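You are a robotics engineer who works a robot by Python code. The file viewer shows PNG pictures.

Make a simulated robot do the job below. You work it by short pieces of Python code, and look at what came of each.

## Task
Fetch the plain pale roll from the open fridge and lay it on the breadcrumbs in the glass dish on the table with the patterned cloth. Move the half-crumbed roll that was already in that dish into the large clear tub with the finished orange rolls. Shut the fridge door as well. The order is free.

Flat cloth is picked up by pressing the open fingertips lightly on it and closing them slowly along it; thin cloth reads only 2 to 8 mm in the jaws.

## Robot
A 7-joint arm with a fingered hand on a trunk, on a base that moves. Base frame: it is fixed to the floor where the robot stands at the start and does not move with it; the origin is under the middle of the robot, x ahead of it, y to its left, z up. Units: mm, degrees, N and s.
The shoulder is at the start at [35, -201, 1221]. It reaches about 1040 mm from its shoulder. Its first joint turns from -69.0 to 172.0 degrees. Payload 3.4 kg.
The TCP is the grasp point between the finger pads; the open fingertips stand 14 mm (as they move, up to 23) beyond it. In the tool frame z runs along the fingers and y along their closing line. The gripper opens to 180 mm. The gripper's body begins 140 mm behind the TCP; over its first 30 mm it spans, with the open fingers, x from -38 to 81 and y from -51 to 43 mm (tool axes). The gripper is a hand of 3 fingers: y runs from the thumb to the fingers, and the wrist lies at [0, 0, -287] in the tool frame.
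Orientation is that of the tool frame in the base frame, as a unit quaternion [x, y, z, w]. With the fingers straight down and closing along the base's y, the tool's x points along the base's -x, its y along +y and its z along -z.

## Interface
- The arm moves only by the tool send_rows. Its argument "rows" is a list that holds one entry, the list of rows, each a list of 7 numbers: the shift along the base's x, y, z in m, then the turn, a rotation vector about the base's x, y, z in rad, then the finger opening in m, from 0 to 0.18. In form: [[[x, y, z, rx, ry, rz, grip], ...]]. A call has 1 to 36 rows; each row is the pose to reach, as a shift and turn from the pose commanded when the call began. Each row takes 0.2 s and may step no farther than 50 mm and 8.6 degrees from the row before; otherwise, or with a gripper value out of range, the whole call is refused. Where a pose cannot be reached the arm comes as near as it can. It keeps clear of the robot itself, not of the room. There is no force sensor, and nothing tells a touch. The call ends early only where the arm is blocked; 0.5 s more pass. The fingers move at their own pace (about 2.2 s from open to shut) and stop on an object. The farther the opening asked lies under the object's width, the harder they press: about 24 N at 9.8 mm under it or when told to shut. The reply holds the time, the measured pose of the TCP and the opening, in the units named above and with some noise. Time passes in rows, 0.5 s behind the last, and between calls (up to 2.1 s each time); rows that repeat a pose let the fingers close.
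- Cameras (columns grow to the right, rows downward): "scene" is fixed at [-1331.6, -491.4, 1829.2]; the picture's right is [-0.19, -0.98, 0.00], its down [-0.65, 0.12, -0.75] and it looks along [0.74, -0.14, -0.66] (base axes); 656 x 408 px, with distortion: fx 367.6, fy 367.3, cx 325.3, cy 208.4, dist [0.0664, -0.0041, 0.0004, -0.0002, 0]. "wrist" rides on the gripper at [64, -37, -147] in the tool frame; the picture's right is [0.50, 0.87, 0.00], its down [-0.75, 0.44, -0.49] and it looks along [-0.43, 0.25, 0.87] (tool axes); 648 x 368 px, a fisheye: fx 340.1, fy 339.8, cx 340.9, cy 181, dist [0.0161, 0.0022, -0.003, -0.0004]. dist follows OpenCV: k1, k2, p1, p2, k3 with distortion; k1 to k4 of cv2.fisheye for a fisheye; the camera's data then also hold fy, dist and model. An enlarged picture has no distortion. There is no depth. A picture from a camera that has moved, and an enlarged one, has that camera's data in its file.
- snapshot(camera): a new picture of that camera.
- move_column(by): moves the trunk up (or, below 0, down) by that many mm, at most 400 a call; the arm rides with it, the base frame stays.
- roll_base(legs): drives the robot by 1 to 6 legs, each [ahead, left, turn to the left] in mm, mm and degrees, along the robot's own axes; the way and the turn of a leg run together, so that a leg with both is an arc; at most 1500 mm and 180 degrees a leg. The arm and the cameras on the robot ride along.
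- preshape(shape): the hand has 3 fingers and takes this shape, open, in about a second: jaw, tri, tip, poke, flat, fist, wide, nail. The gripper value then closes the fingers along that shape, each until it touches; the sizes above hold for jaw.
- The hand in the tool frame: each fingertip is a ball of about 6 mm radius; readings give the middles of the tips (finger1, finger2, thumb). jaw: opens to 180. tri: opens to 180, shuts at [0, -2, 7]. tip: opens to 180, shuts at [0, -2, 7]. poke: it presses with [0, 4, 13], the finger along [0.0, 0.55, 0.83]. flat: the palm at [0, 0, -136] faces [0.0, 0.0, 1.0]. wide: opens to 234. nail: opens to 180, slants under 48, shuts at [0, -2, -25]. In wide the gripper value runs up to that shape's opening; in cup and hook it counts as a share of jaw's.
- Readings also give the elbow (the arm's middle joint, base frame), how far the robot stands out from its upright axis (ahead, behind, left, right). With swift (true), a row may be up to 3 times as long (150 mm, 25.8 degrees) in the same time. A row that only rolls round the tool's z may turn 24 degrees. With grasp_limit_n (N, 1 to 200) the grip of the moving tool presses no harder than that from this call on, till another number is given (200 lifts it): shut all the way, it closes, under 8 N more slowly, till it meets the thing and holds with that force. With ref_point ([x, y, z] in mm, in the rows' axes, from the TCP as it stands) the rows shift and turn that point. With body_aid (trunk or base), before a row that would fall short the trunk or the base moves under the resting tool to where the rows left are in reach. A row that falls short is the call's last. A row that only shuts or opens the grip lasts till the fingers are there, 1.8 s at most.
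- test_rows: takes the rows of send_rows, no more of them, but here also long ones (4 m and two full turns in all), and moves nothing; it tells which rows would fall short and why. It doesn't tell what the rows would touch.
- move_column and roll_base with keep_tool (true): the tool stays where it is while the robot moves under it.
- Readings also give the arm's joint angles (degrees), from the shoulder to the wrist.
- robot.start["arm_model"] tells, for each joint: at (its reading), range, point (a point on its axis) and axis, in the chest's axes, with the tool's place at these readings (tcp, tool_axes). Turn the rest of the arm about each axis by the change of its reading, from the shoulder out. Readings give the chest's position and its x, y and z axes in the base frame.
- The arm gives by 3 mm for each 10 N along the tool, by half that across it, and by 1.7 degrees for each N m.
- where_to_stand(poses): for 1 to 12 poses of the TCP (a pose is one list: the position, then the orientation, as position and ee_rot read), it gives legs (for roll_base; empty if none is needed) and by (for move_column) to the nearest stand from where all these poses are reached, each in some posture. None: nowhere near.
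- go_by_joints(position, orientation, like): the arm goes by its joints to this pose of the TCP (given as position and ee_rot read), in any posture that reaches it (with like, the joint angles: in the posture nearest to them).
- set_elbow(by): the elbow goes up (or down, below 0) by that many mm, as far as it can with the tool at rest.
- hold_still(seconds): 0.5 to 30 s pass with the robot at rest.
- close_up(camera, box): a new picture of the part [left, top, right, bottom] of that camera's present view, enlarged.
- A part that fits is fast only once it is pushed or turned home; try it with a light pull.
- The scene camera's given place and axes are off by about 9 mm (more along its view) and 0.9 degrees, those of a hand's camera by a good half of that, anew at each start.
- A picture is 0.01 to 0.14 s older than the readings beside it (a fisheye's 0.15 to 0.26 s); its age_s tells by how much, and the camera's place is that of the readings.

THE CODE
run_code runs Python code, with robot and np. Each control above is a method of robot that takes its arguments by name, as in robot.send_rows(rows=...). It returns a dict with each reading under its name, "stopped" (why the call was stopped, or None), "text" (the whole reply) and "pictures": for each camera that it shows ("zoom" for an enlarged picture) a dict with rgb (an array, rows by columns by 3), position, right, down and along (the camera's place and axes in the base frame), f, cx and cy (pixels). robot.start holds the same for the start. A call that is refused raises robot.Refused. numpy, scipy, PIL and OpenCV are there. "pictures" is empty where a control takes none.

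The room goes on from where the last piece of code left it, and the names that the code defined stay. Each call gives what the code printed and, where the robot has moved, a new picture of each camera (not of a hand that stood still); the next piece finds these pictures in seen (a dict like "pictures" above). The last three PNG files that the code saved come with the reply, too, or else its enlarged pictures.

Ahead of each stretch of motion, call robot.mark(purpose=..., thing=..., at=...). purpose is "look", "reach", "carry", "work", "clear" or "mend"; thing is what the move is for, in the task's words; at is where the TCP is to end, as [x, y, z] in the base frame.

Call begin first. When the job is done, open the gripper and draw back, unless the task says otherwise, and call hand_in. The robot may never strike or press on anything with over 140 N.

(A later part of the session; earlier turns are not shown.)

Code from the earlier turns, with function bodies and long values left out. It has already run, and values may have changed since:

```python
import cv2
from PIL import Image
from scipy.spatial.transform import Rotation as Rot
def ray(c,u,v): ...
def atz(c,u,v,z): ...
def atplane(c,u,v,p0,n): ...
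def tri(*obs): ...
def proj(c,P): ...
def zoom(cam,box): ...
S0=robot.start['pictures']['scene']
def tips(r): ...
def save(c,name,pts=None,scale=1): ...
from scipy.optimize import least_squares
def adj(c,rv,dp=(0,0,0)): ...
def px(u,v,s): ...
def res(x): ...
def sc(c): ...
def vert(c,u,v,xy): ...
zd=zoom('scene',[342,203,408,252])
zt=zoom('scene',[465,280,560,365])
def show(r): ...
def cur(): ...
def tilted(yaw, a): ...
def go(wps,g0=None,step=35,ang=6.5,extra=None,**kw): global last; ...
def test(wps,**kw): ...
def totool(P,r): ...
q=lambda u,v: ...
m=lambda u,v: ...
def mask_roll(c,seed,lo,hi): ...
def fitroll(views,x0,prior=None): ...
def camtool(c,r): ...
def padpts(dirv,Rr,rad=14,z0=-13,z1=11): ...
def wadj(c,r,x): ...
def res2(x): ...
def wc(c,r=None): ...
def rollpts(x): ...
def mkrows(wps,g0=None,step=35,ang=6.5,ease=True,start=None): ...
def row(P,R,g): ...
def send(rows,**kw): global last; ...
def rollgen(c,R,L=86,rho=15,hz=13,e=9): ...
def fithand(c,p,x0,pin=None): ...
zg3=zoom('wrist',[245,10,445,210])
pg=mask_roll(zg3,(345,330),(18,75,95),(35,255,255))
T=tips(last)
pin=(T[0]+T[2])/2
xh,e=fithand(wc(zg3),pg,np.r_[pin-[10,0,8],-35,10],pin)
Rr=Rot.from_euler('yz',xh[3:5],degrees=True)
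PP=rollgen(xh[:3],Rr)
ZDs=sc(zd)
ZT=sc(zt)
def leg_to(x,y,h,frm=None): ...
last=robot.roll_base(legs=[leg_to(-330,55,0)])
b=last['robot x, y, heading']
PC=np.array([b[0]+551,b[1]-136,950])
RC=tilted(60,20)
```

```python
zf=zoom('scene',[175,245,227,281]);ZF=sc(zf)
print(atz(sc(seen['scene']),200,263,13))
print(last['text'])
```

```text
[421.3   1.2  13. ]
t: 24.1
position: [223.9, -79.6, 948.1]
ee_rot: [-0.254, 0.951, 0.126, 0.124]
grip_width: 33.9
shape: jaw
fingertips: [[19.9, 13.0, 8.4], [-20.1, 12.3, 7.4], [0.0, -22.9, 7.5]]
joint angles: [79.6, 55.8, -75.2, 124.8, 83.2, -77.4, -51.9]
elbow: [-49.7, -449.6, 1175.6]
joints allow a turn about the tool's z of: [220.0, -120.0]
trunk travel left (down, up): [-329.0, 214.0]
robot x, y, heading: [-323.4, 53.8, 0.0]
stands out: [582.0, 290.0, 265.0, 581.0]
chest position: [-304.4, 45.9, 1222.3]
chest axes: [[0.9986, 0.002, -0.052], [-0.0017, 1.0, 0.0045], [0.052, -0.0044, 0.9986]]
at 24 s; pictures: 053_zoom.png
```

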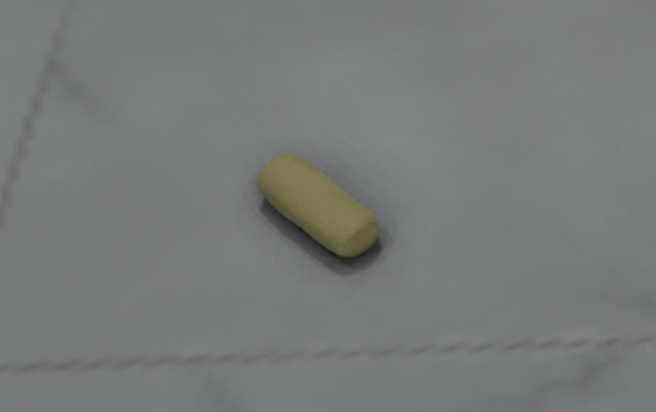

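```python
pf=mask_roll(zf,(320,205),(18,80,60),(38,255,255));print(len(pf))
xf,e=fitroll([(ZF,pf)],[421,1,13,30,86,15,9,13],prior=lambda x:[(x[2]-13)*5,(x[5]-15),(x[7]-13),(x[6]-9)]);print(xf,e)
def down(yaw): return Rot.from_euler('z',yaw,degrees=True)*Rot.from_quat([0,1,0,0])
RF=down(xf[3])
for P in ([[xf[0],xf[1],17],[xf[0],xf[1],200]],):
    print(robot.where_to_stand(poses=[[*map(float,p),*RF.as_quat().tolist()] for p in P])['text'])
```

```text
6228
[422.5   0.5  13.   40.1  85.3  14.    9.2  13.1] 0.33217271220546174
legs: [[450.0, 150.0, 0.0]]
by: -300.0
at 24 s; pictures: scene, wrist
```

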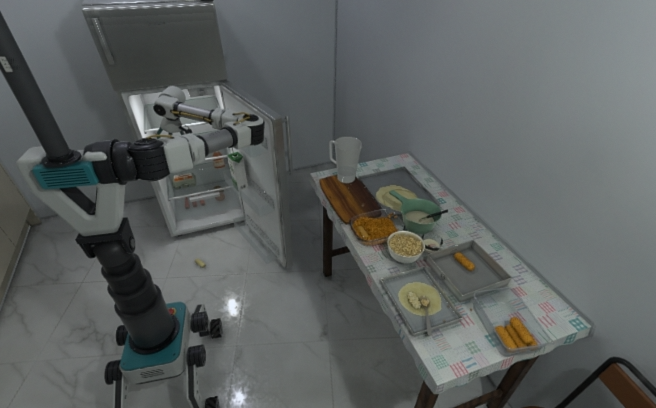

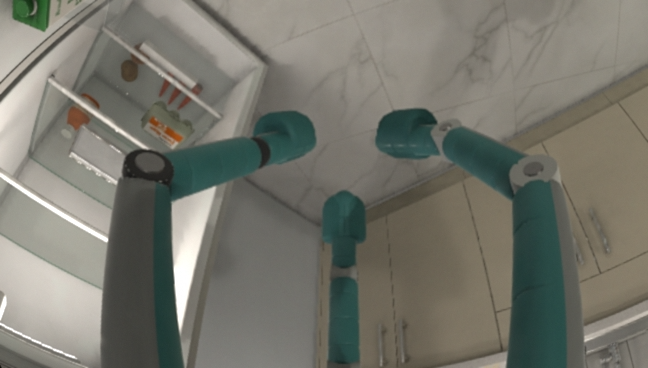

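```python
robot.mark(purpose="mend",thing="plain pale roll",at=[422,0,17])
last=robot.move_column(by=-325);show(last);print(last['chest position'],last['chest axes'])
b=last['robot x, y, heading']
PL=np.array([b[0]+425,b[1]-160,150])
test([(PL,RF,80),(PL-[0,0,133],RF,80)])
```

```text
stopped : None
t : 28.7
position : [216.9, -82.3, 548.7]
ee_rot : [-0.241, 0.958, 0.15, 0.033]
grip_width : 33.9
fingertips : [[19.9, 13.0, 8.4], [-20.1, 12.3, 7.4], [0.0, -22.9, 7.5]]
joint angles : [79.5, 60.5, -53.0, 142.9, 80.4, -87.5, -44.0]
elbow : [24.6, -470.7, 752.9]
robot x, y, heading : [-323.3, 53.9, 0.0]
stands out : [616.0, 289.0, 265.0, 605.0]
trunk travel left (down, up) : [-4.0, 539.0]
[-153.7, 47.8, 895.9] [[0.8324, 0.0041, -0.5542], [-0.0017, 1.0, 0.0048], [0.5542, -0.0031, 0.8324]]
every row is in reach
fingertips at the last pose, as now bent (base frame): [[79.0, -110.0, 8.0], [110.0, -84.0, 9.0], [117.0, -124.0, 9.0]]
at 29 s; pictures: scene, wrist
```

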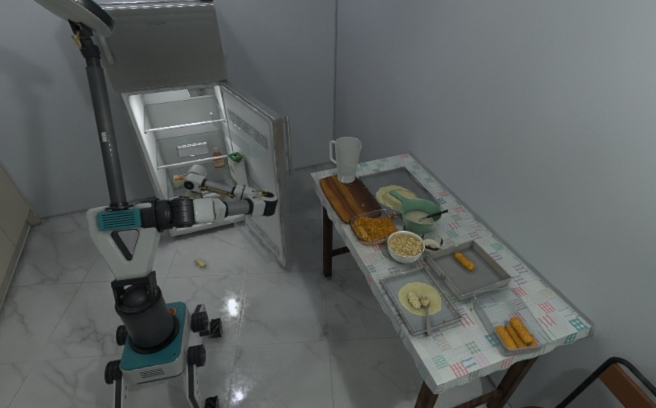

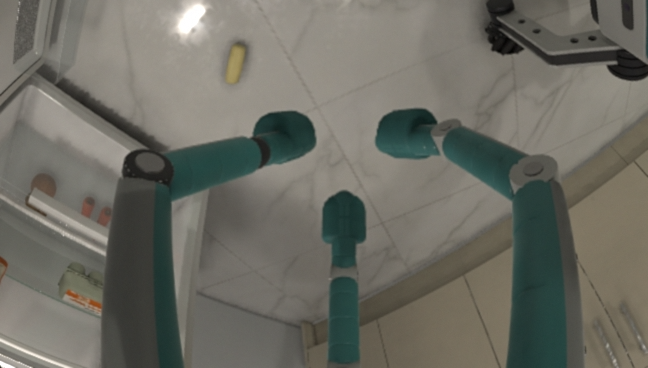

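```python
W4=seen['wrist'];r6=last
zf2=zoom('wrist',[200,25,275,100]);pf2=mask_roll(zf2,(315,320),(18,80,60),(38,255,255));print(len(pf2))
xf2,e=fitroll([(wc(zf2),pf2)],xf,prior=lambda x:[(x[2]-13)*5,(x[5]-15),(x[7]-13),(x[6]-9)]);print(xf2,e)
RF=down(xf2[3])
b=last['robot x, y, heading'];BT=np.array([-125,135.])
PL=np.array([xf2[0]-(BT[0]-b[0]),xf2[1]-(BT[1]-b[1]),140]);print(PL)
test([(PL,RF,80),(PL-[0,0,123],RF,80)])
r=go([(PL,RF,80)],step=42)
print(last['chest position'])
```

```text
34535
[418.4  -4.4  13.   39.5  87.1  14.7   8.9  12.9] 0.36031322758525514
[220.1 -85.5 140. ]
every row is in reach
fingertips at the last pose, as now bent (base frame): [[197.0, -89.0, 8.0], [228.0, -64.0, 9.0], [235.0, -103.0, 9.0]]
stopped : None
t : 31.8
position : [221.1, -83.2, 138.8]
ee_rot : [-0.342, 0.94, -0.003, -0.003]
grip_width : 78.7
fingertips : [[40.8, 22.3, 7.6], [-39.6, 23.3, 7.1], [0.2, -47.1, 7.1]]
joint angles : [60.4, 34.1, -81.4, 93.2, 34.2, -67.8, -62.8]
elbow : [19.0, -337.1, 586.6]
robot x, y, heading : [-323.5, 53.8, 0.0]
stands out : [616.0, 289.0, 265.0, 469.0]
trunk travel left (down, up) : [-4.0, 539.0]
[-152.2, 47.6, 895.6]
at 32 s; pictures: scene, wrist, 059_zoom.png
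```

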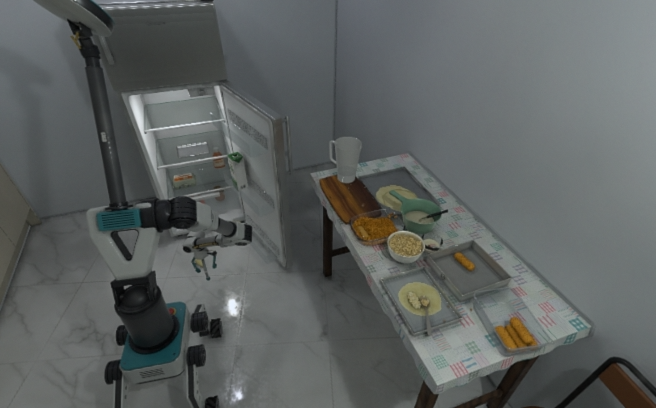

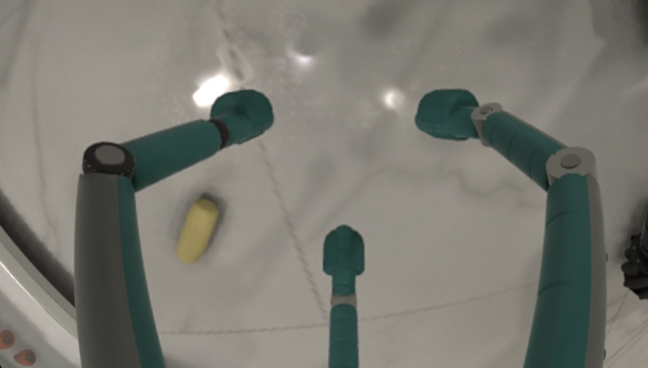

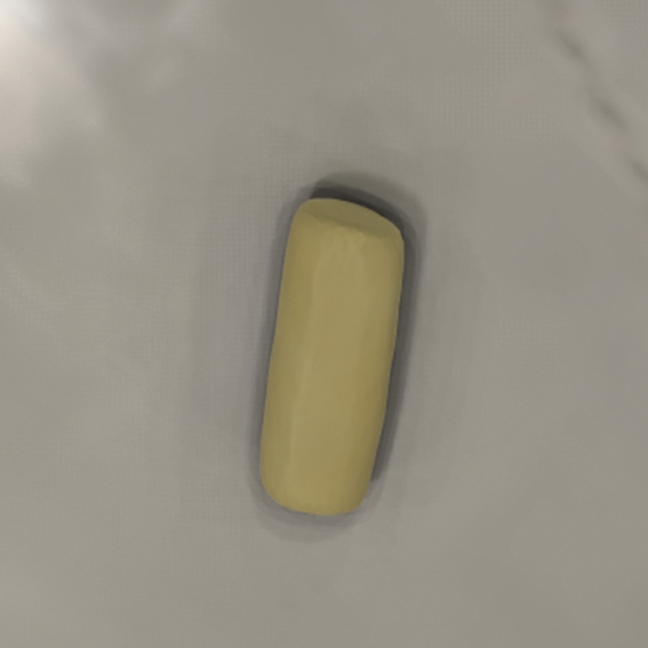

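```python
r7=last;zf3=zoom('wrist',[150,180,250,280]);pf3=mask_roll(zf3,(315,320),(18,80,60),(38,255,255));print(len(pf3))
xf3,e=fitroll([(wc(zf2,r6),pf2),(wc(zf3,r7),pf3)],xf2,prior=lambda x:[(x[2]-13)*1,(x[5]-15),(x[7]-13),(x[6]-9)]);print(xf3,e)
last=robot.roll_base(legs=[leg_to(-125,135,0)]);show(last)
```

```text
59632
[418.5  -3.6  11.3  39.4  87.2  14.7   8.7  13.1] 0.604050911516437
stopped : None
t : 33.3
position : [420.7, -0.1, 139.5]
ee_rot : [-0.342, 0.94, -0.003, -0.003]
grip_width : 78.7
fingertips : [[40.8, 22.3, 7.6], [-39.6, 23.3, 7.1], [0.2, -47.1, 7.1]]
joint angles : [60.5, 34.2, -81.4, 93.2, 34.3, -67.8, -62.9]
elbow : [214.7, -256.3, 591.8]
robot x, y, heading : [-124.6, 135.2, 0.3]
stands out : [618.0, 287.0, 268.0, 467.0]
trunk travel left (down, up) : [-3.0, 539.0]
at 33 s; pictures: scene, wrist, 063_zoom.png
```

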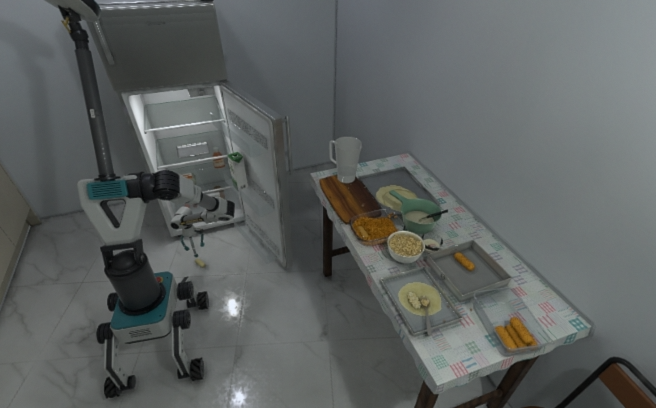

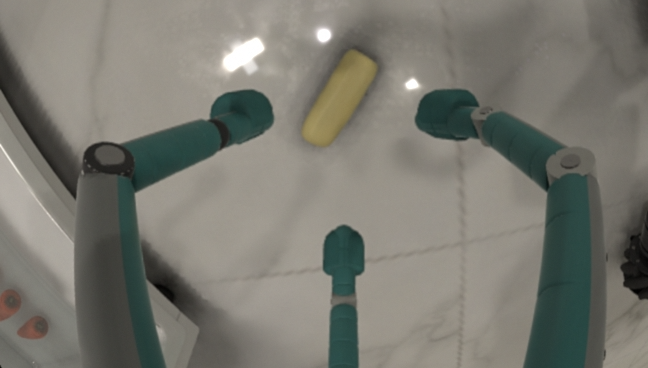

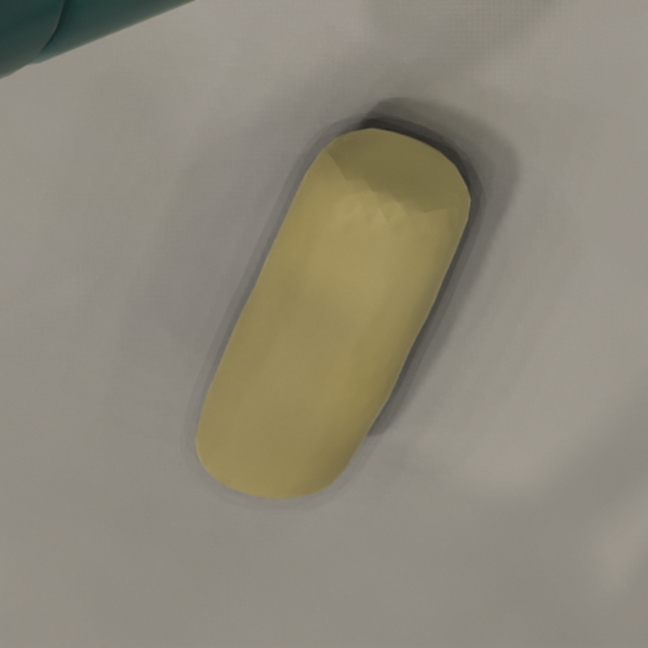

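```python
r8=last;zf4=zoom('wrist',[280,35,400,155]);pf4=mask_roll(zf4,(324,324),(18,80,60),(38,255,255));print(len(pf4))
pr=lambda x:[(x[2]-13)*1,(x[5]-15),(x[7]-13),(x[6]-9)]
xf4,e=fitroll([(wc(zf3,r7),pf3),(wc(zf4,r8),pf4)],xf3,prior=pr);print(xf4,e)
xf5,e=fitroll([(wc(zf4,r8),pf4)],xf3,prior=lambda x:[(x[2]-13)*5,(x[5]-15),(x[7]-13),(x[6]-9)]);print(xf5,e)
```

```text
97656
[425.5   2.1   3.2  39.4  89.8  15.1   8.2  13.2] 1.3177681356508286
[424.9   0.3  13.   39.6  86.9  14.8   8.7  13. ] 0.36037107307324073
at 33 s; pictures: 066_zoom.png
```

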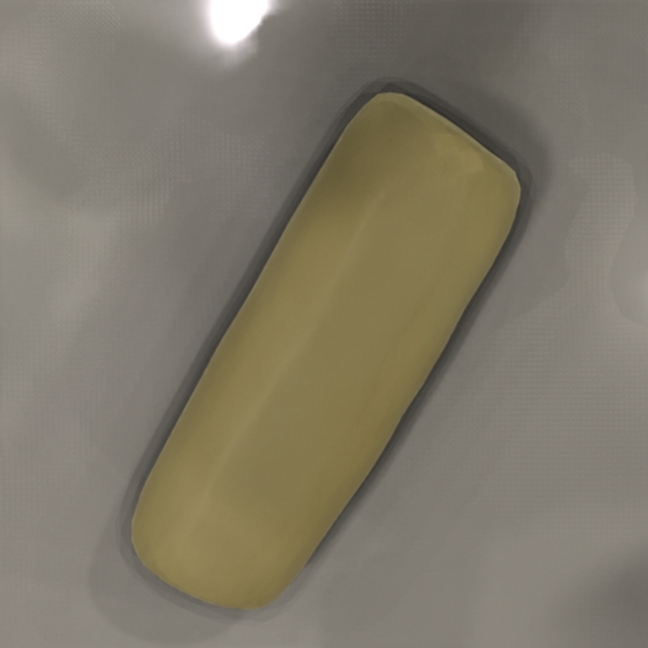

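```python
RF=down(39.6);G=np.array([423.7,-0.4,18.0])+7*RF.apply([0,1,0])
rows=mkrows([(G+[0,0,30],RF,80),(G,RF,80)],step=26)
rows+=[row(G,RF,0),row(G,RF,0),row(G,RF,0)]
r=send(rows,grasp_limit_n=10)
```

```text
stopped : None
t : 38.2
position : [421.3, 4.6, 18.2]
ee_rot : [-0.337, 0.941, 0.0, 0.003]
grip_width : 22.0
fingertips : [[9.1, 5.6, 8.0], [-14.5, 9.6, 6.7], [-0.3, -25.3, 7.7]]
joint angles : [57.6, 21.4, -83.4, 64.0, 34.3, -50.9, -69.3]
elbow : [214.0, -178.5, 548.7]
robot x, y, heading : [-124.9, 134.9, 0.3]
stands out : [616.0, 288.0, 268.0, 391.0]
trunk travel left (down, up) : [-3.0, 539.0]
at 38 s; pictures: scene, wrist
```

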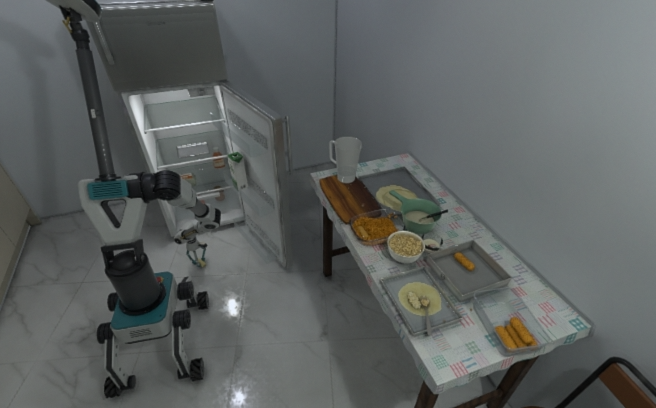

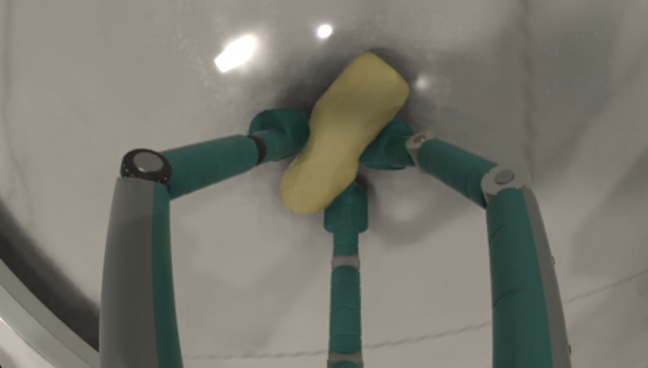

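```python
za1=zoom('wrist',[245,35,445,235]);ra1=last
p,R=cur()
r=send(mkrows([(p+[0,0,12],RF,0),(p+[0,0,50],RF,0)],step=14))
za2=zoom('wrist',[245,35,445,235])
```

```text
stopped : None
t : 39.9
position : [420.4, 3.1, 65.7]
ee_rot : [-0.34, 0.94, 0.001, -0.001]
grip_width : 16.5
fingertips : [[0.0, 0.6, 5.9], [-6.0, 2.8, 4.3], [-0.2, -17.8, 5.5]]
joint angles : [58.2, 27.1, -82.1, 77.2, 33.4, -58.6, -66.7]
elbow : [214.8, -216.3, 565.8]
robot x, y, heading : [-124.8, 134.9, 0.3]
stands out : [616.0, 288.0, 268.0, 428.0]
trunk travel left (down, up) : [-3.0, 539.0]
at 40 s; pictures: scene, wrist, 069_zoom.png, 071_zoom.png
```

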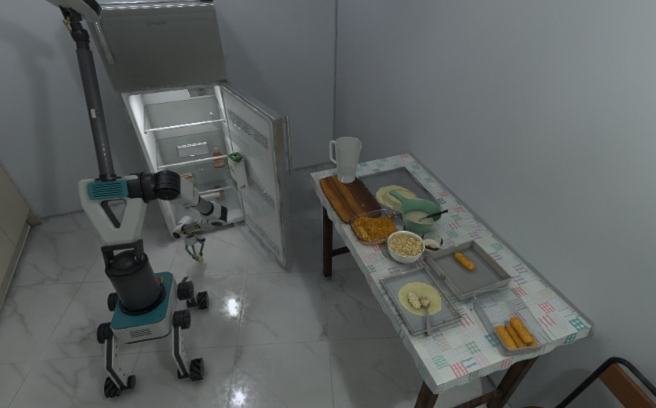

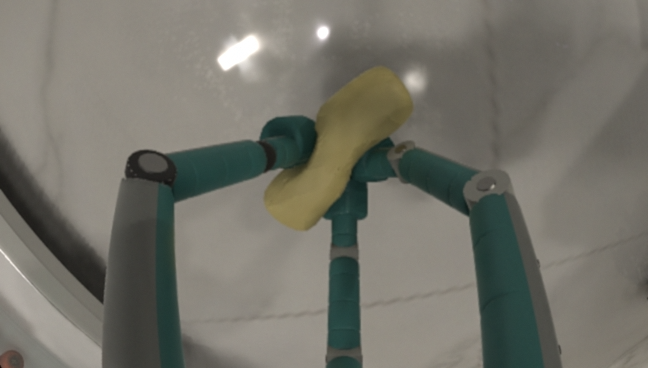

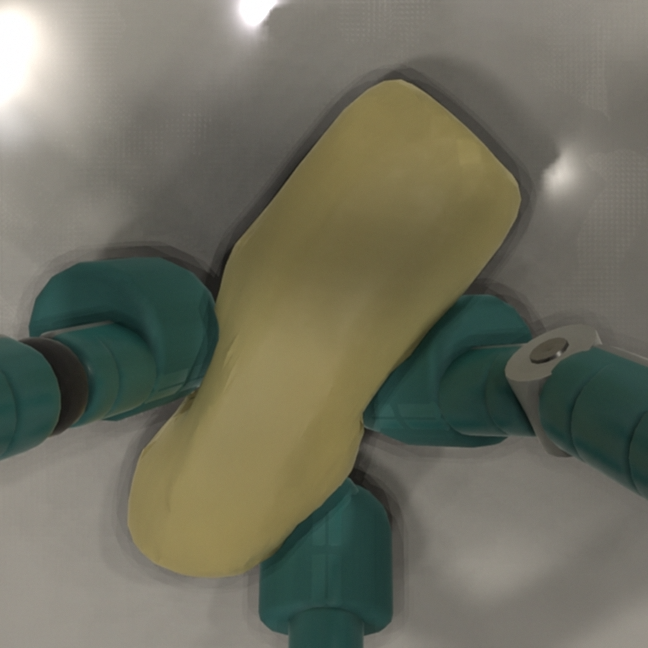

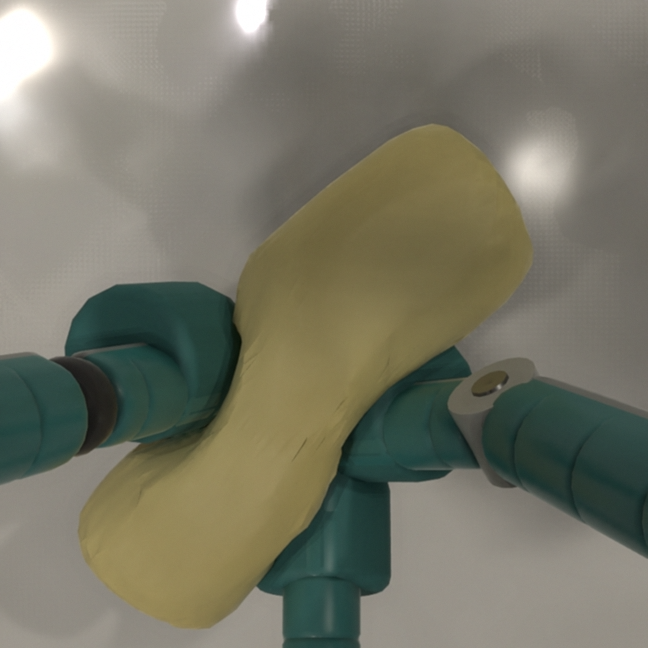

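```python
p,R=cur()
r=send(mkrows([(p+[0,0,40],RF,0)],step=10),grasp_limit_n=5)
za3=zoom('wrist',[245,35,445,235]);zs9=zoom('scene',[170,228,225,272])
```

```text
stopped : None
t : 41.5
position : [420.1, 4.8, 105.9]
ee_rot : [-0.34, 0.94, 0.001, -0.001]
grip_width : 15.0
fingertips : [[-0.1, 1.6, 7.1], [-5.8, 3.9, 6.0], [-0.4, -20.0, 7.3]]
joint angles : [59.5, 31.1, -82.0, 86.5, 33.7, -63.8, -64.1]
elbow : [216.7, -236.9, 578.7]
robot x, y, heading : [-124.9, 134.9, 0.3]
stands out : [616.0, 288.0, 268.0, 451.0]
trunk travel left (down, up) : [-3.0, 539.0]
at 42 s; pictures: scene, wrist, 074_zoom.png, 075_zoom.png
```

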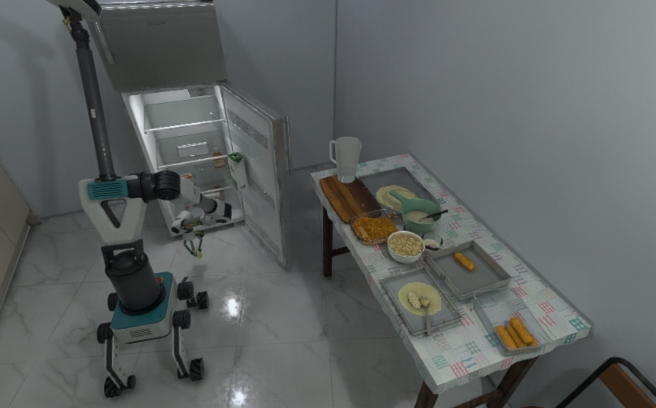

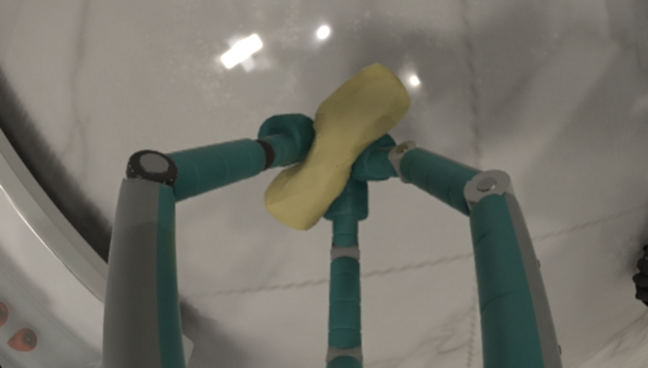

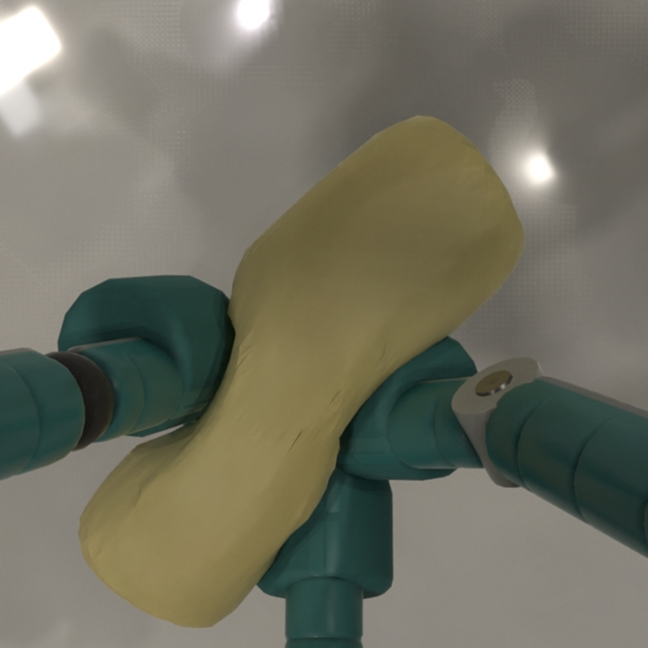

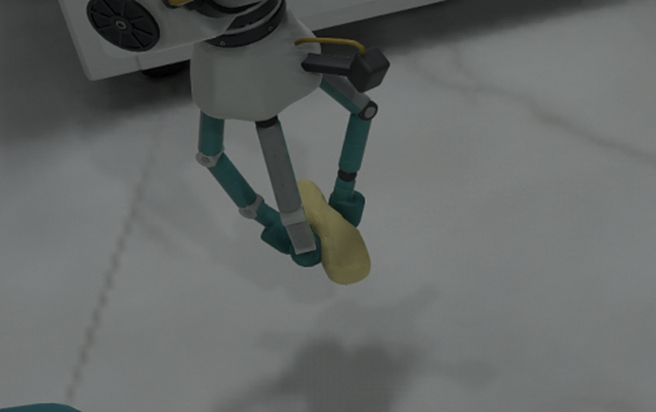

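```python
robot.mark(purpose="carry",thing="plain pale roll",at=[-270,-940,800])
last=robot.move_column(by=325);show(last);print(last['chest position'])
```

```text
stopped : None
t : 46.1
position : [420.2, 3.2, 431.1]
ee_rot : [-0.337, 0.941, -0.003, -0.001]
grip_width : 15.0
fingertips : [[-0.1, 1.6, 7.1], [-5.8, 3.9, 6.0], [-0.4, -20.0, 7.3]]
joint angles : [39.0, 14.3, -74.9, 52.7, 45.5, -59.9, -85.5]
elbow : [141.3, -131.6, 917.2]
robot x, y, heading : [-124.9, 134.9, 0.3]
stands out : [596.0, 290.0, 268.0, 350.0]
trunk travel left (down, up) : [-328.0, 214.0]
[-105.1, 129.5, 1221.5]
at 46 s; pictures: scene, wrist
```

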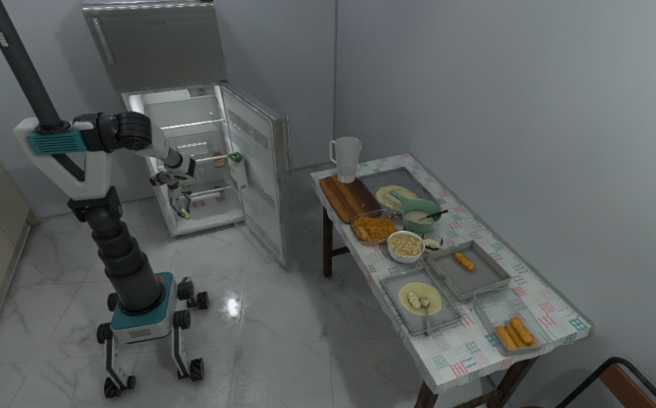

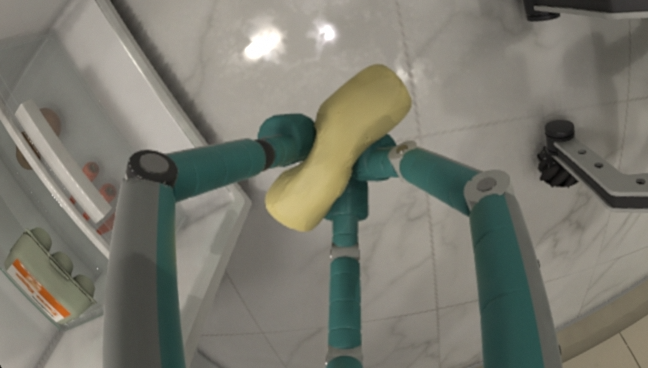

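```python
PC=np.array([415,-37,945]);RC=down(57)
test([(PC,RC,0)])
r=go([(PC,RC,0)],step=36)
```

```text
every row is in reach
fingertips at the last pose, as now bent (base frame): [[413.0, -34.0, 939.0], [415.0, -28.0, 940.0], [432.0, -46.0, 939.0]]
stopped : None
t : 50.5
position : [415.3, -36.0, 947.8]
ee_rot : [-0.478, 0.878, 0.003, -0.001]
grip_width : 15.0
fingertips : [[-0.1, 1.6, 7.1], [-5.8, 3.9, 6.0], [-0.4, -20.0, 7.3]]
joint angles : [79.6, 45.7, -71.7, 116.7, 85.6, -102.0, -77.9]
elbow : [198.3, -320.3, 1166.3]
robot x, y, heading : [-124.9, 134.9, 0.3]
stands out : [605.0, 290.0, 268.0, 537.0]
trunk travel left (down, up) : [-328.0, 214.0]
at 50 s; pictures: scene, wrist
```

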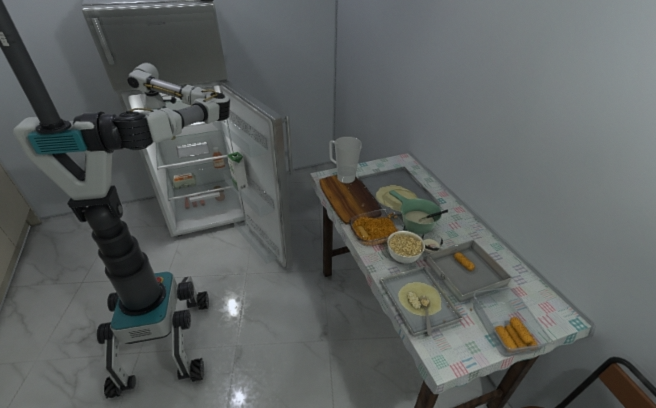

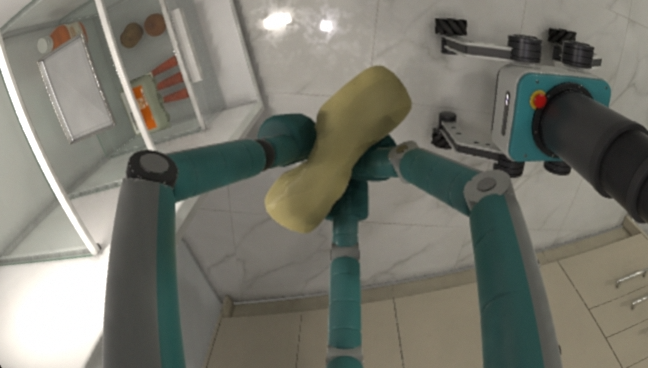

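```python
W5=seen['wrist'];r9=last
zd1=zoom('scene',[342,203,408,252])
def sim(legs,pts):
    x,y,h=last['robot x, y, heading'];h=np.radians(h)
    c,s=np.cos(h),np.sin(h);loc=[np.array([[c,s],[-s,c]])@(np.array(p[:2])-[x,y]) for p in pts];out=[]
    for a,l,t in legs:
        n=40
        for i in range(n):
            h+=np.radians(t)/n/2;x+=(a*np.cos(h)-l*np.sin(h))/n;y+=(a*np.sin(h)+l*np.cos(h))/n;h+=np.radians(t)/n/2
            c,s=np.cos(h),np.sin(h);out.append([[x,y]]+[np.array([x,y])+np.array([[c,-s],[s,c]])@q_ for q_ in loc])
    return np.array(out,float)
legs=[leg_to(-520,-430,-45)];print(legs)
o=sim(legs,[last['position'],last['elbow']])
for n,pt in[('door tip',(255,-555)),('bin corner',(320,-420)),('handle',(300,-650)),('jug',atz(sc(S0),346,178,770)[:2])]:
    print(n,np.round(pt),'base,tcp,elbow',np.linalg.norm(o-np.array(pt),axis=2).min(0))
print(o[-1])
```

```text
[[-154.60404473016328, -690.5518340090213, -45.3]]
door tip [ 255 -555] base,tcp,elbow [637.7  73.1 171.9]
bin corner [ 320 -420] base,tcp,elbow [620.5  56.4 154.7]
handle [ 300 -650] base,tcp,elbow [730.  164.8 264.5]
jug [ 131. -880.] base,tcp,elbow [757.8 192.8 292.1]
[[-520.  -430. ]
 [-261.5 -934.2]
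 [-616.2 -979.9]]
at 50 s; pictures: 082_zoom.png
```

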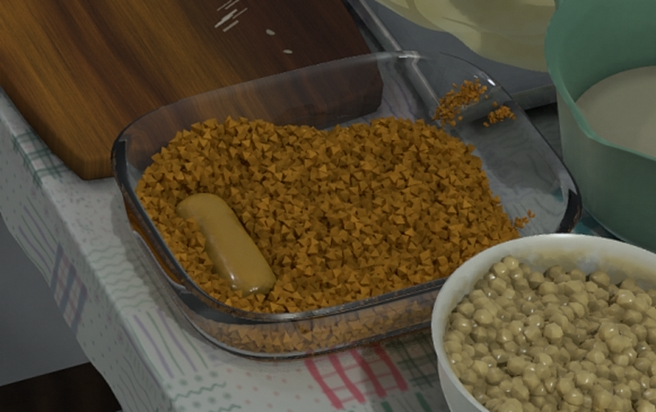

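```python
mid=(-450,-90,-8)
legs=[leg_to(*mid),leg_to(-520,-430,-45,frm=mid)];print(legs)
o=sim(legs,[last['position'],last['elbow']]);dm=[]
for n,pt in[('door tip',(255,-555)),('bin corner',(320,-420)),('handle',(300,-650)),('jug',(131,-880))]:
    d=np.linalg.norm(o-np.array(pt),axis=2).min(0);dm.append(d.min());print(n,d)
if min(dm)>190:
    last=robot.roll_base(legs=legs);show(last)
```

```text
[[-309.5360872623559, -246.43659647496597, -8.3], [90.62841158175183, -341.4130363091116, -37.0]]
door tip [763.5 242.1 220.9]
bin corner [711.3 224.1 160.3]
handle [837.4 315.9 324.1]
jug [791.4 268.9 419.5]
at 50 s; pictures: none, as the robot has not moved
```

```python
last=robot.roll_base(legs=legs);show(last)
```

```text
stopped : None
t : 55.0
position : [-252.3, -926.9, 946.6]
ee_rot : [-0.102, 0.995, 0.002, -0.002]
grip_width : 14.9
fingertips : [[-0.1, 1.6, 7.1], [-5.8, 3.9, 6.0], [-0.4, -20.0, 7.3]]
joint angles : [79.8, 45.0, -71.8, 116.6, 85.6, -102.3, -77.4]
elbow : [-607.1, -973.8, 1164.4]
robot x, y, heading : [-514.4, -426.8, -45.1]
stands out : [605.0, 262.0, 269.0, 534.0]
trunk travel left (down, up) : [-329.0, 213.0]
at 55 s; pictures: scene, wrist
```

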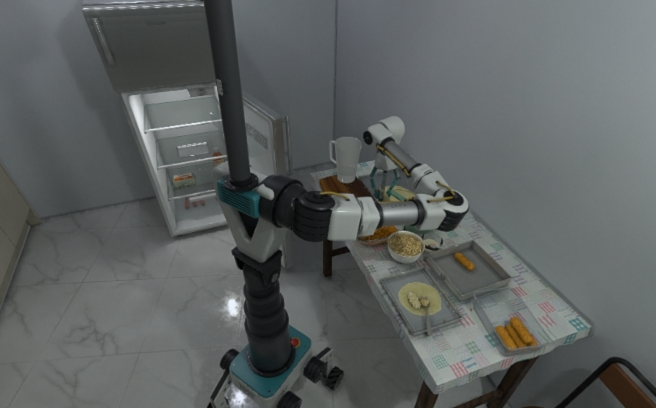

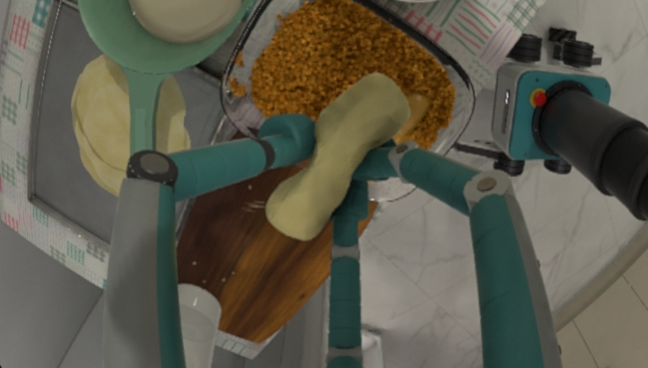

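```python
W6=seen['wrist'];r10=last
zq1=zoom('wrist',[210,0,490,210]);zq2=zoom('wrist',[370,30,490,160]);zq3=zoom('wrist',[200,20,320,150])
```

```text
at 55 s; pictures: 085_zoom.png, 086_zoom.png, 087_zoom.png
```

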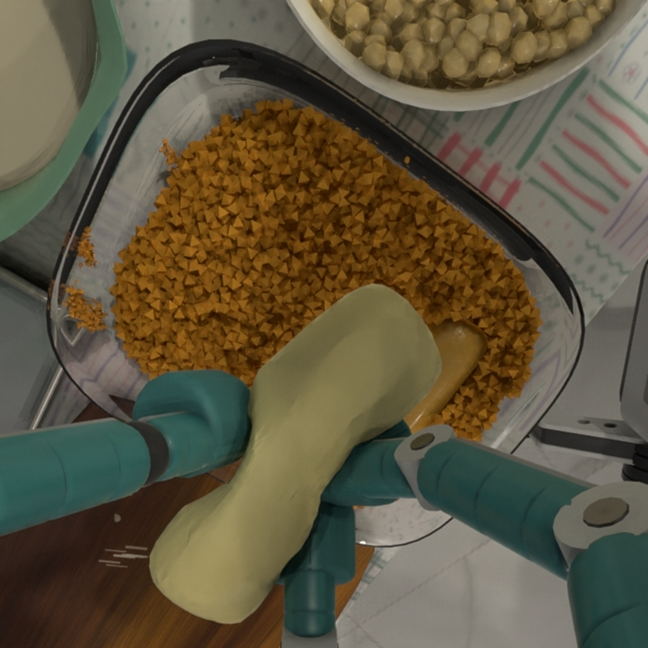

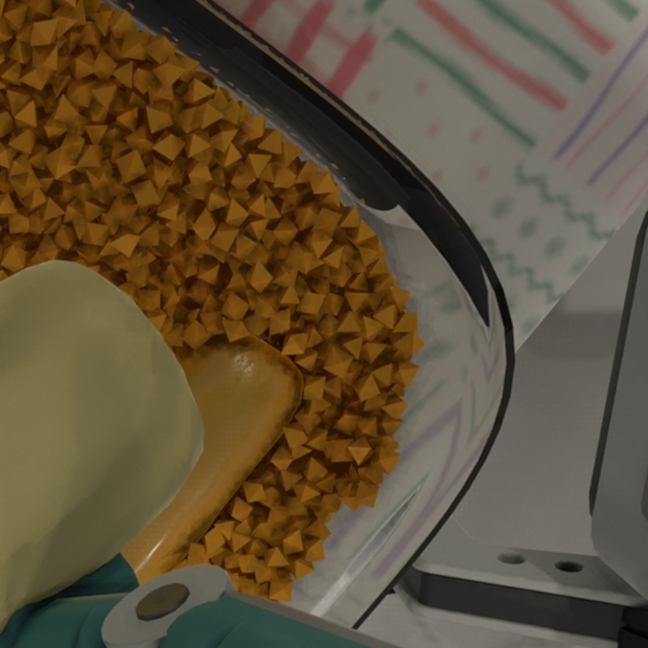

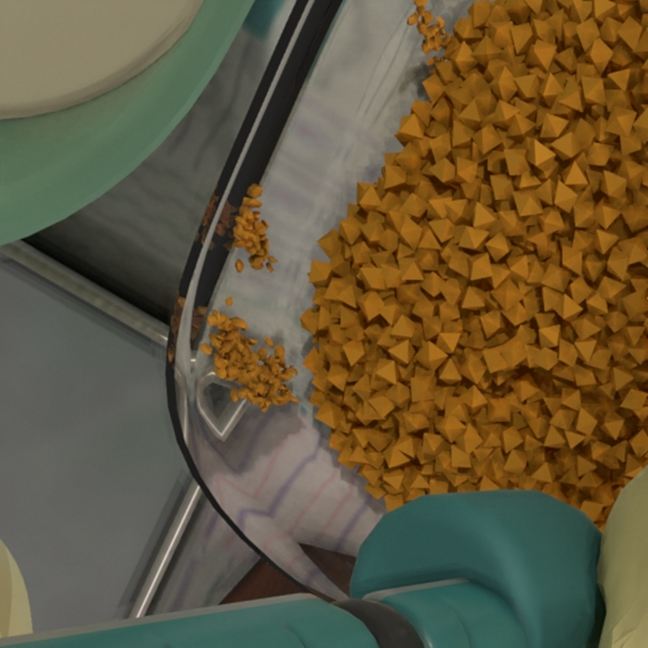

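```python
Q1,Q2,Q3=wc(zq1),wc(zq2),wc(zq3);D1=sc(zd1)
for n,a,b in[('cl1',(460,101),(Q3,250,362)),('cl2',(499,116),(Q3,254,228)),('cl3',(523,219),(Q3,428,25)),('boardcrumb',(287,50),(Q1,117,518)),('half end',(256,276),(Q2,255,375))]:
    print(n,*tri((D1,*a),b))
rimS=[(113,160),(122,195),(150,250),(190,290),(225,313),(275,321),(350,306),(430,287),(578,205),(560,160),(500,88),(460,60),(410,52),(300,73),(200,97),(135,123)]
rimW=[(47,320),(62,250),(100,160),(140,85),(180,48),(230,40),(300,63),(400,122),(500,200),(570,275),(585,330),(570,385),(520,445),(450,520),(400,544),(365,545),(80,390)]
import matplotlib;matplotlib.use('Agg');import matplotlib.pyplot as plt
fig,ax=plt.subplots(1,3,figsize=(15,6))
for a_,zz in zip(ax,(780,795,810)):
    A=np.array([atz(D1,u,v,zz) for u,v in rimS]);B=np.array([atz(Q1,u,v,zz) for u,v in rimW])
    a_.plot(A[:,0],A[:,1],'r.');a_.plot(B[:,0],B[:,1],'b.');a_.set_aspect('equal');a_.grid();a_.set_title(str(zz))
plt.savefig('a.png')
```

```text
cl1 [ -184.4 -1004.9   772.4] [0.8, 0.8]
cl2 [ -210.9 -1017.2   782.1] [0.5, 0.5]
cl3 [ -260.8 -1015.8   755.7] [0.5, 0.5]
boardcrumb [ -97.9 -931.8  756.3] [9.1, 9.1]
half end [-295.3 -863.1  776.8] [0.1, 0.1]
Traceback (most recent call last):
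  File "code44", line 7, in <module>
    import matplotlib;matplotlib.use('Agg');import matplotlib.pyplot as plt
    ^^^^^^^^^^^^^^^^^
ModuleNotFoundError: No module named 'matplotlib'
at 55 s; pictures: none, as the robot has not moved
```

```python
def ortho(c,z,x0,x1,y0,y1,s=2.5,grid=25):
    xs=np.arange(x0,x1,1/s);ys=np.arange(y1,y0,-1/s);X,Y=np.meshgrid(xs,ys)
    P=np.stack([X.ravel(),Y.ravel(),0*X.ravel()+z],1)
    if c.get('model') is None:
        Pq=P-c['position'];w=Pq@c['along'];uv=np.stack([c['cx']+c['f']*(Pq@c['right'])/w,c['cy']+c['f']*(Pq@c['down'])/w],1)
    else: uv=proj(c,P)
    im=cv2.remap(c['rgb'],uv[:,0].reshape(X.shape).astype('float32'),uv[:,1].reshape(X.shape).astype('float32'),cv2.INTER_LINEAR)
    im=np.clip(im.astype(float)*1.25,0,255).astype('uint8')
    for x in np.arange(np.ceil(x0/grid)*grid,x1,grid):
        u=int((x-x0)*s)
        for y in np.arange(np.ceil(y0/grid)*grid,y1,grid): cv2.drawMarker(im,(u,int((y1-y)*s)),(0,255,255),cv2.MARKER_CROSS,6,1)
        if x%(2*grid)==0: cv2.putText(im,str(int(x)),(u-15,12),0,.4,(255,255,0),1)
    for y in np.arange(np.ceil(y0/grid)*grid,y1,grid):
        if y%(2*grid)==0: cv2.putText(im,str(int(y)),(2,int((y1-y)*s)+4),0,.4,(255,255,0),1)
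    return im
from scipy.spatial import ConvexHull
for zz in (785,790,795,800,805,810):
    A=np.array([atz(D1,u,v,zz) for u,v in rimS])[:,:2];B=np.array([atz(Q1,u,v,zz) for u,v in rimW])[:,:2]
    dirs=np.array([[np.cos(a),np.sin(a)] for a in np.radians([10,100,190,280])])
    print(zz,(A@dirs.T).max(0),(B@dirs.T).max(0))
Image.fromarray(np.hstack([ortho(D1,775,-380,-110,-1060,-790),ortho(Q1,775,-380,-110,-1060,-790)])).save('a.png')
```

```text
785 [-317.9 -754.1  485.4  974.7] [-323.3 -744.1  495.3  974. ]
790 [-323.  -751.7  489.7  971.3] [-325.8 -746.8  494.9  972.9]
795 [-328.2 -749.3  494.1  967.9] [-328.2 -749.5  494.5  971.8]
800 [-333.3 -746.9  498.4  964.4] [-330.6 -752.1  494.1  970.8]
805 [-338.5 -744.5  502.8  961. ] [-333.  -754.8  493.7  969.7]
810 [-343.7 -742.1  507.2  957.5] [-335.4 -757.5  493.4  968.7]
at 55 s; pictures: a.png
```

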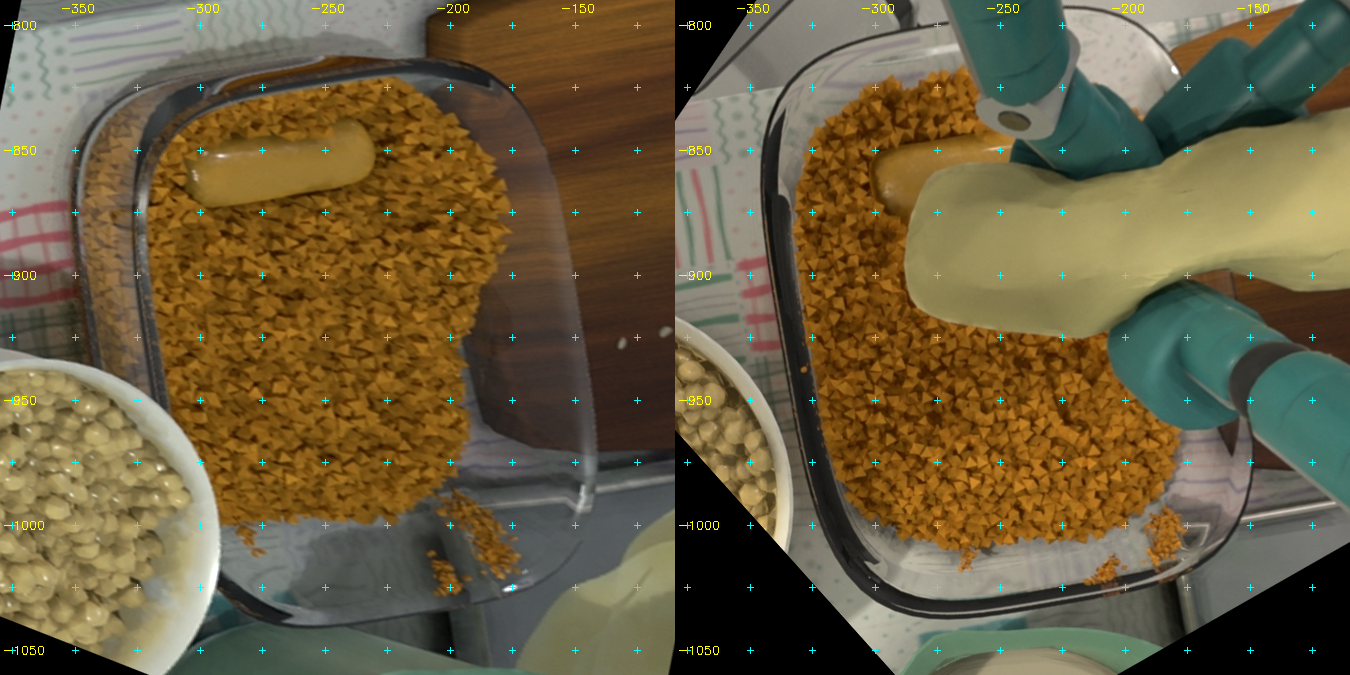

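```python
robot.mark(purpose="carry",thing="plain pale roll",at=[-245,-942,785])
RP=down(10)
r=go([([-245,-942,840],RP,0)],step=30)
```

```text
stopped : None
t : 56.6
position : [-249.2, -945.7, 840.2]
ee_rot : [-0.089, 0.996, 0.0, 0.001]
grip_width : 14.9
fingertips : [[-0.1, 1.6, 7.1], [-5.8, 3.9, 6.0], [-0.4, -20.0, 7.3]]
joint angles : [70.7, 44.8, -76.6, 111.7, 74.3, -93.4, -80.9]
elbow : [-616.8, -965.5, 1116.9]
robot x, y, heading : [-514.3, -429.1, -45.2]
stands out : [620.0, 262.0, 269.0, 529.0]
trunk travel left (down, up) : [-329.0, 213.0]
at 57 s; pictures: scene, wrist
```

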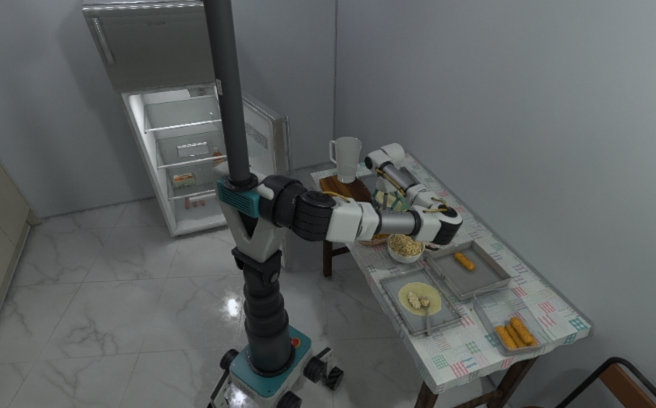

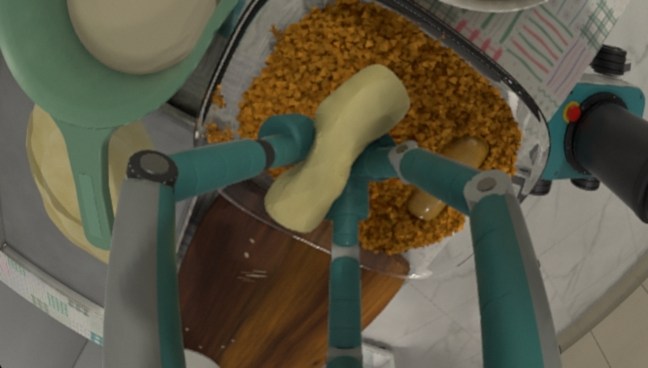

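```python
W7=seen['wrist'];r11=last
zr1=zoom('wrist',[200,0,560,290]);zr2=zoom('wrist',[390,100,560,270]);zr3=zoom('wrist',[200,0,400,150])
R1=wc(zr1)
sift=cv2.SIFT_create(4000)
def matches(c1,c2,z,box,s=3):
    a=ortho(c1,z,*box,s=s,grid=1000);b=ortho(c2,z,*box,s=s,grid=1000)
    ga,gb=[cv2.cvtColor(i,cv2.COLOR_RGB2GRAY) for i in(a,b)]
    ka,da=sift.detectAndCompute(ga,None);kb,db=sift.detectAndCompute(gb,None)
    out=[]
    for m1,m2 in cv2.BFMatcher().knnMatch(da,db,k=2):
        if m1.distance<.75*m2.distance:
            pa_=np.array([box[0]+ka[m1.queryIdx].pt[0]/s,box[3]-ka[m1.queryIdx].pt[1]/s,z]);pb_=np.array([box[0]+kb[m1.trainIdx].pt[0]/s,box[3]-kb[m1.trainIdx].pt[1]/s,z])
            if np.linalg.norm(pa_-pb_)<15: out.append((proj(c1,pa_)[0],proj(c2,pb_)[0]))
    return out
M=matches(Q1,R1,770,(-380,-110,-1060,-790));print(len(M))
def ep(x):
    c=adj(Q1,[0,0,0],[x[0],x[1],0]);return np.array([tri((c,*a),(R1,*b))[1][0] if False else skew(c,a,R1,b) for a,b in M])
def skew(c1,a,c2,b):
    o1,d1=ray(c1,*a);o2,d2=ray(c2,*b);n=np.cross(d1,d2);return (o2-o1)@n/np.linalg.norm(n)
s3=least_squares(ep,[0,0],loss='soft_l1',f_scale=.3);print(s3.x,np.median(np.abs(s3.fun)))
Qc=adj(Q1,[0,0,0],[*s3.x,0])
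PT=np.array([tri((Qc,*a),(R1,*b))[0] for (a,b),f in zip(M,s3.fun) if abs(f)<.8])
for y in range(-1010,-810,25):
    print(y,[ (int(np.median(PT[k,2])),int(k.sum())) if k.sum() else None for x in range(-335,-175,25) for k in[(abs(PT[:,0]-x-12)<13)&(abs(PT[:,1]-y-12)<13)]])
Image.fromarray(ortho(R1,772,-380,-110,-1060,-790,s=3.4)).save('a.png');save(zr2,'b.png');save(zr1,'c.png',None,1.4)
```

```text
330
[-1.4 -3.1] 0.11359057076039801
-1010 [None, (770, 22), (764, 33), (770, 25), (771, 33), (770, 2), None]
-985 [(777, 6), (777, 11), (775, 20), (775, 32), (774, 4), None, None]
-960 [(779, 9), (777, 13), None, None, None, None, None]
-935 [(781, 13), (776, 18), None, None, None, None, None]
-910 [(777, 25), (776, 5), None, None, None, None, None]
-885 [(776, 19), (777, 14), None, None, None, None, None]
-860 [(778, 3), (779, 6), None, None, None, None, None]
-835 [None, None, None, None, None, None, None]
at 57 s; pictures: a.png, b.png, c.png
```

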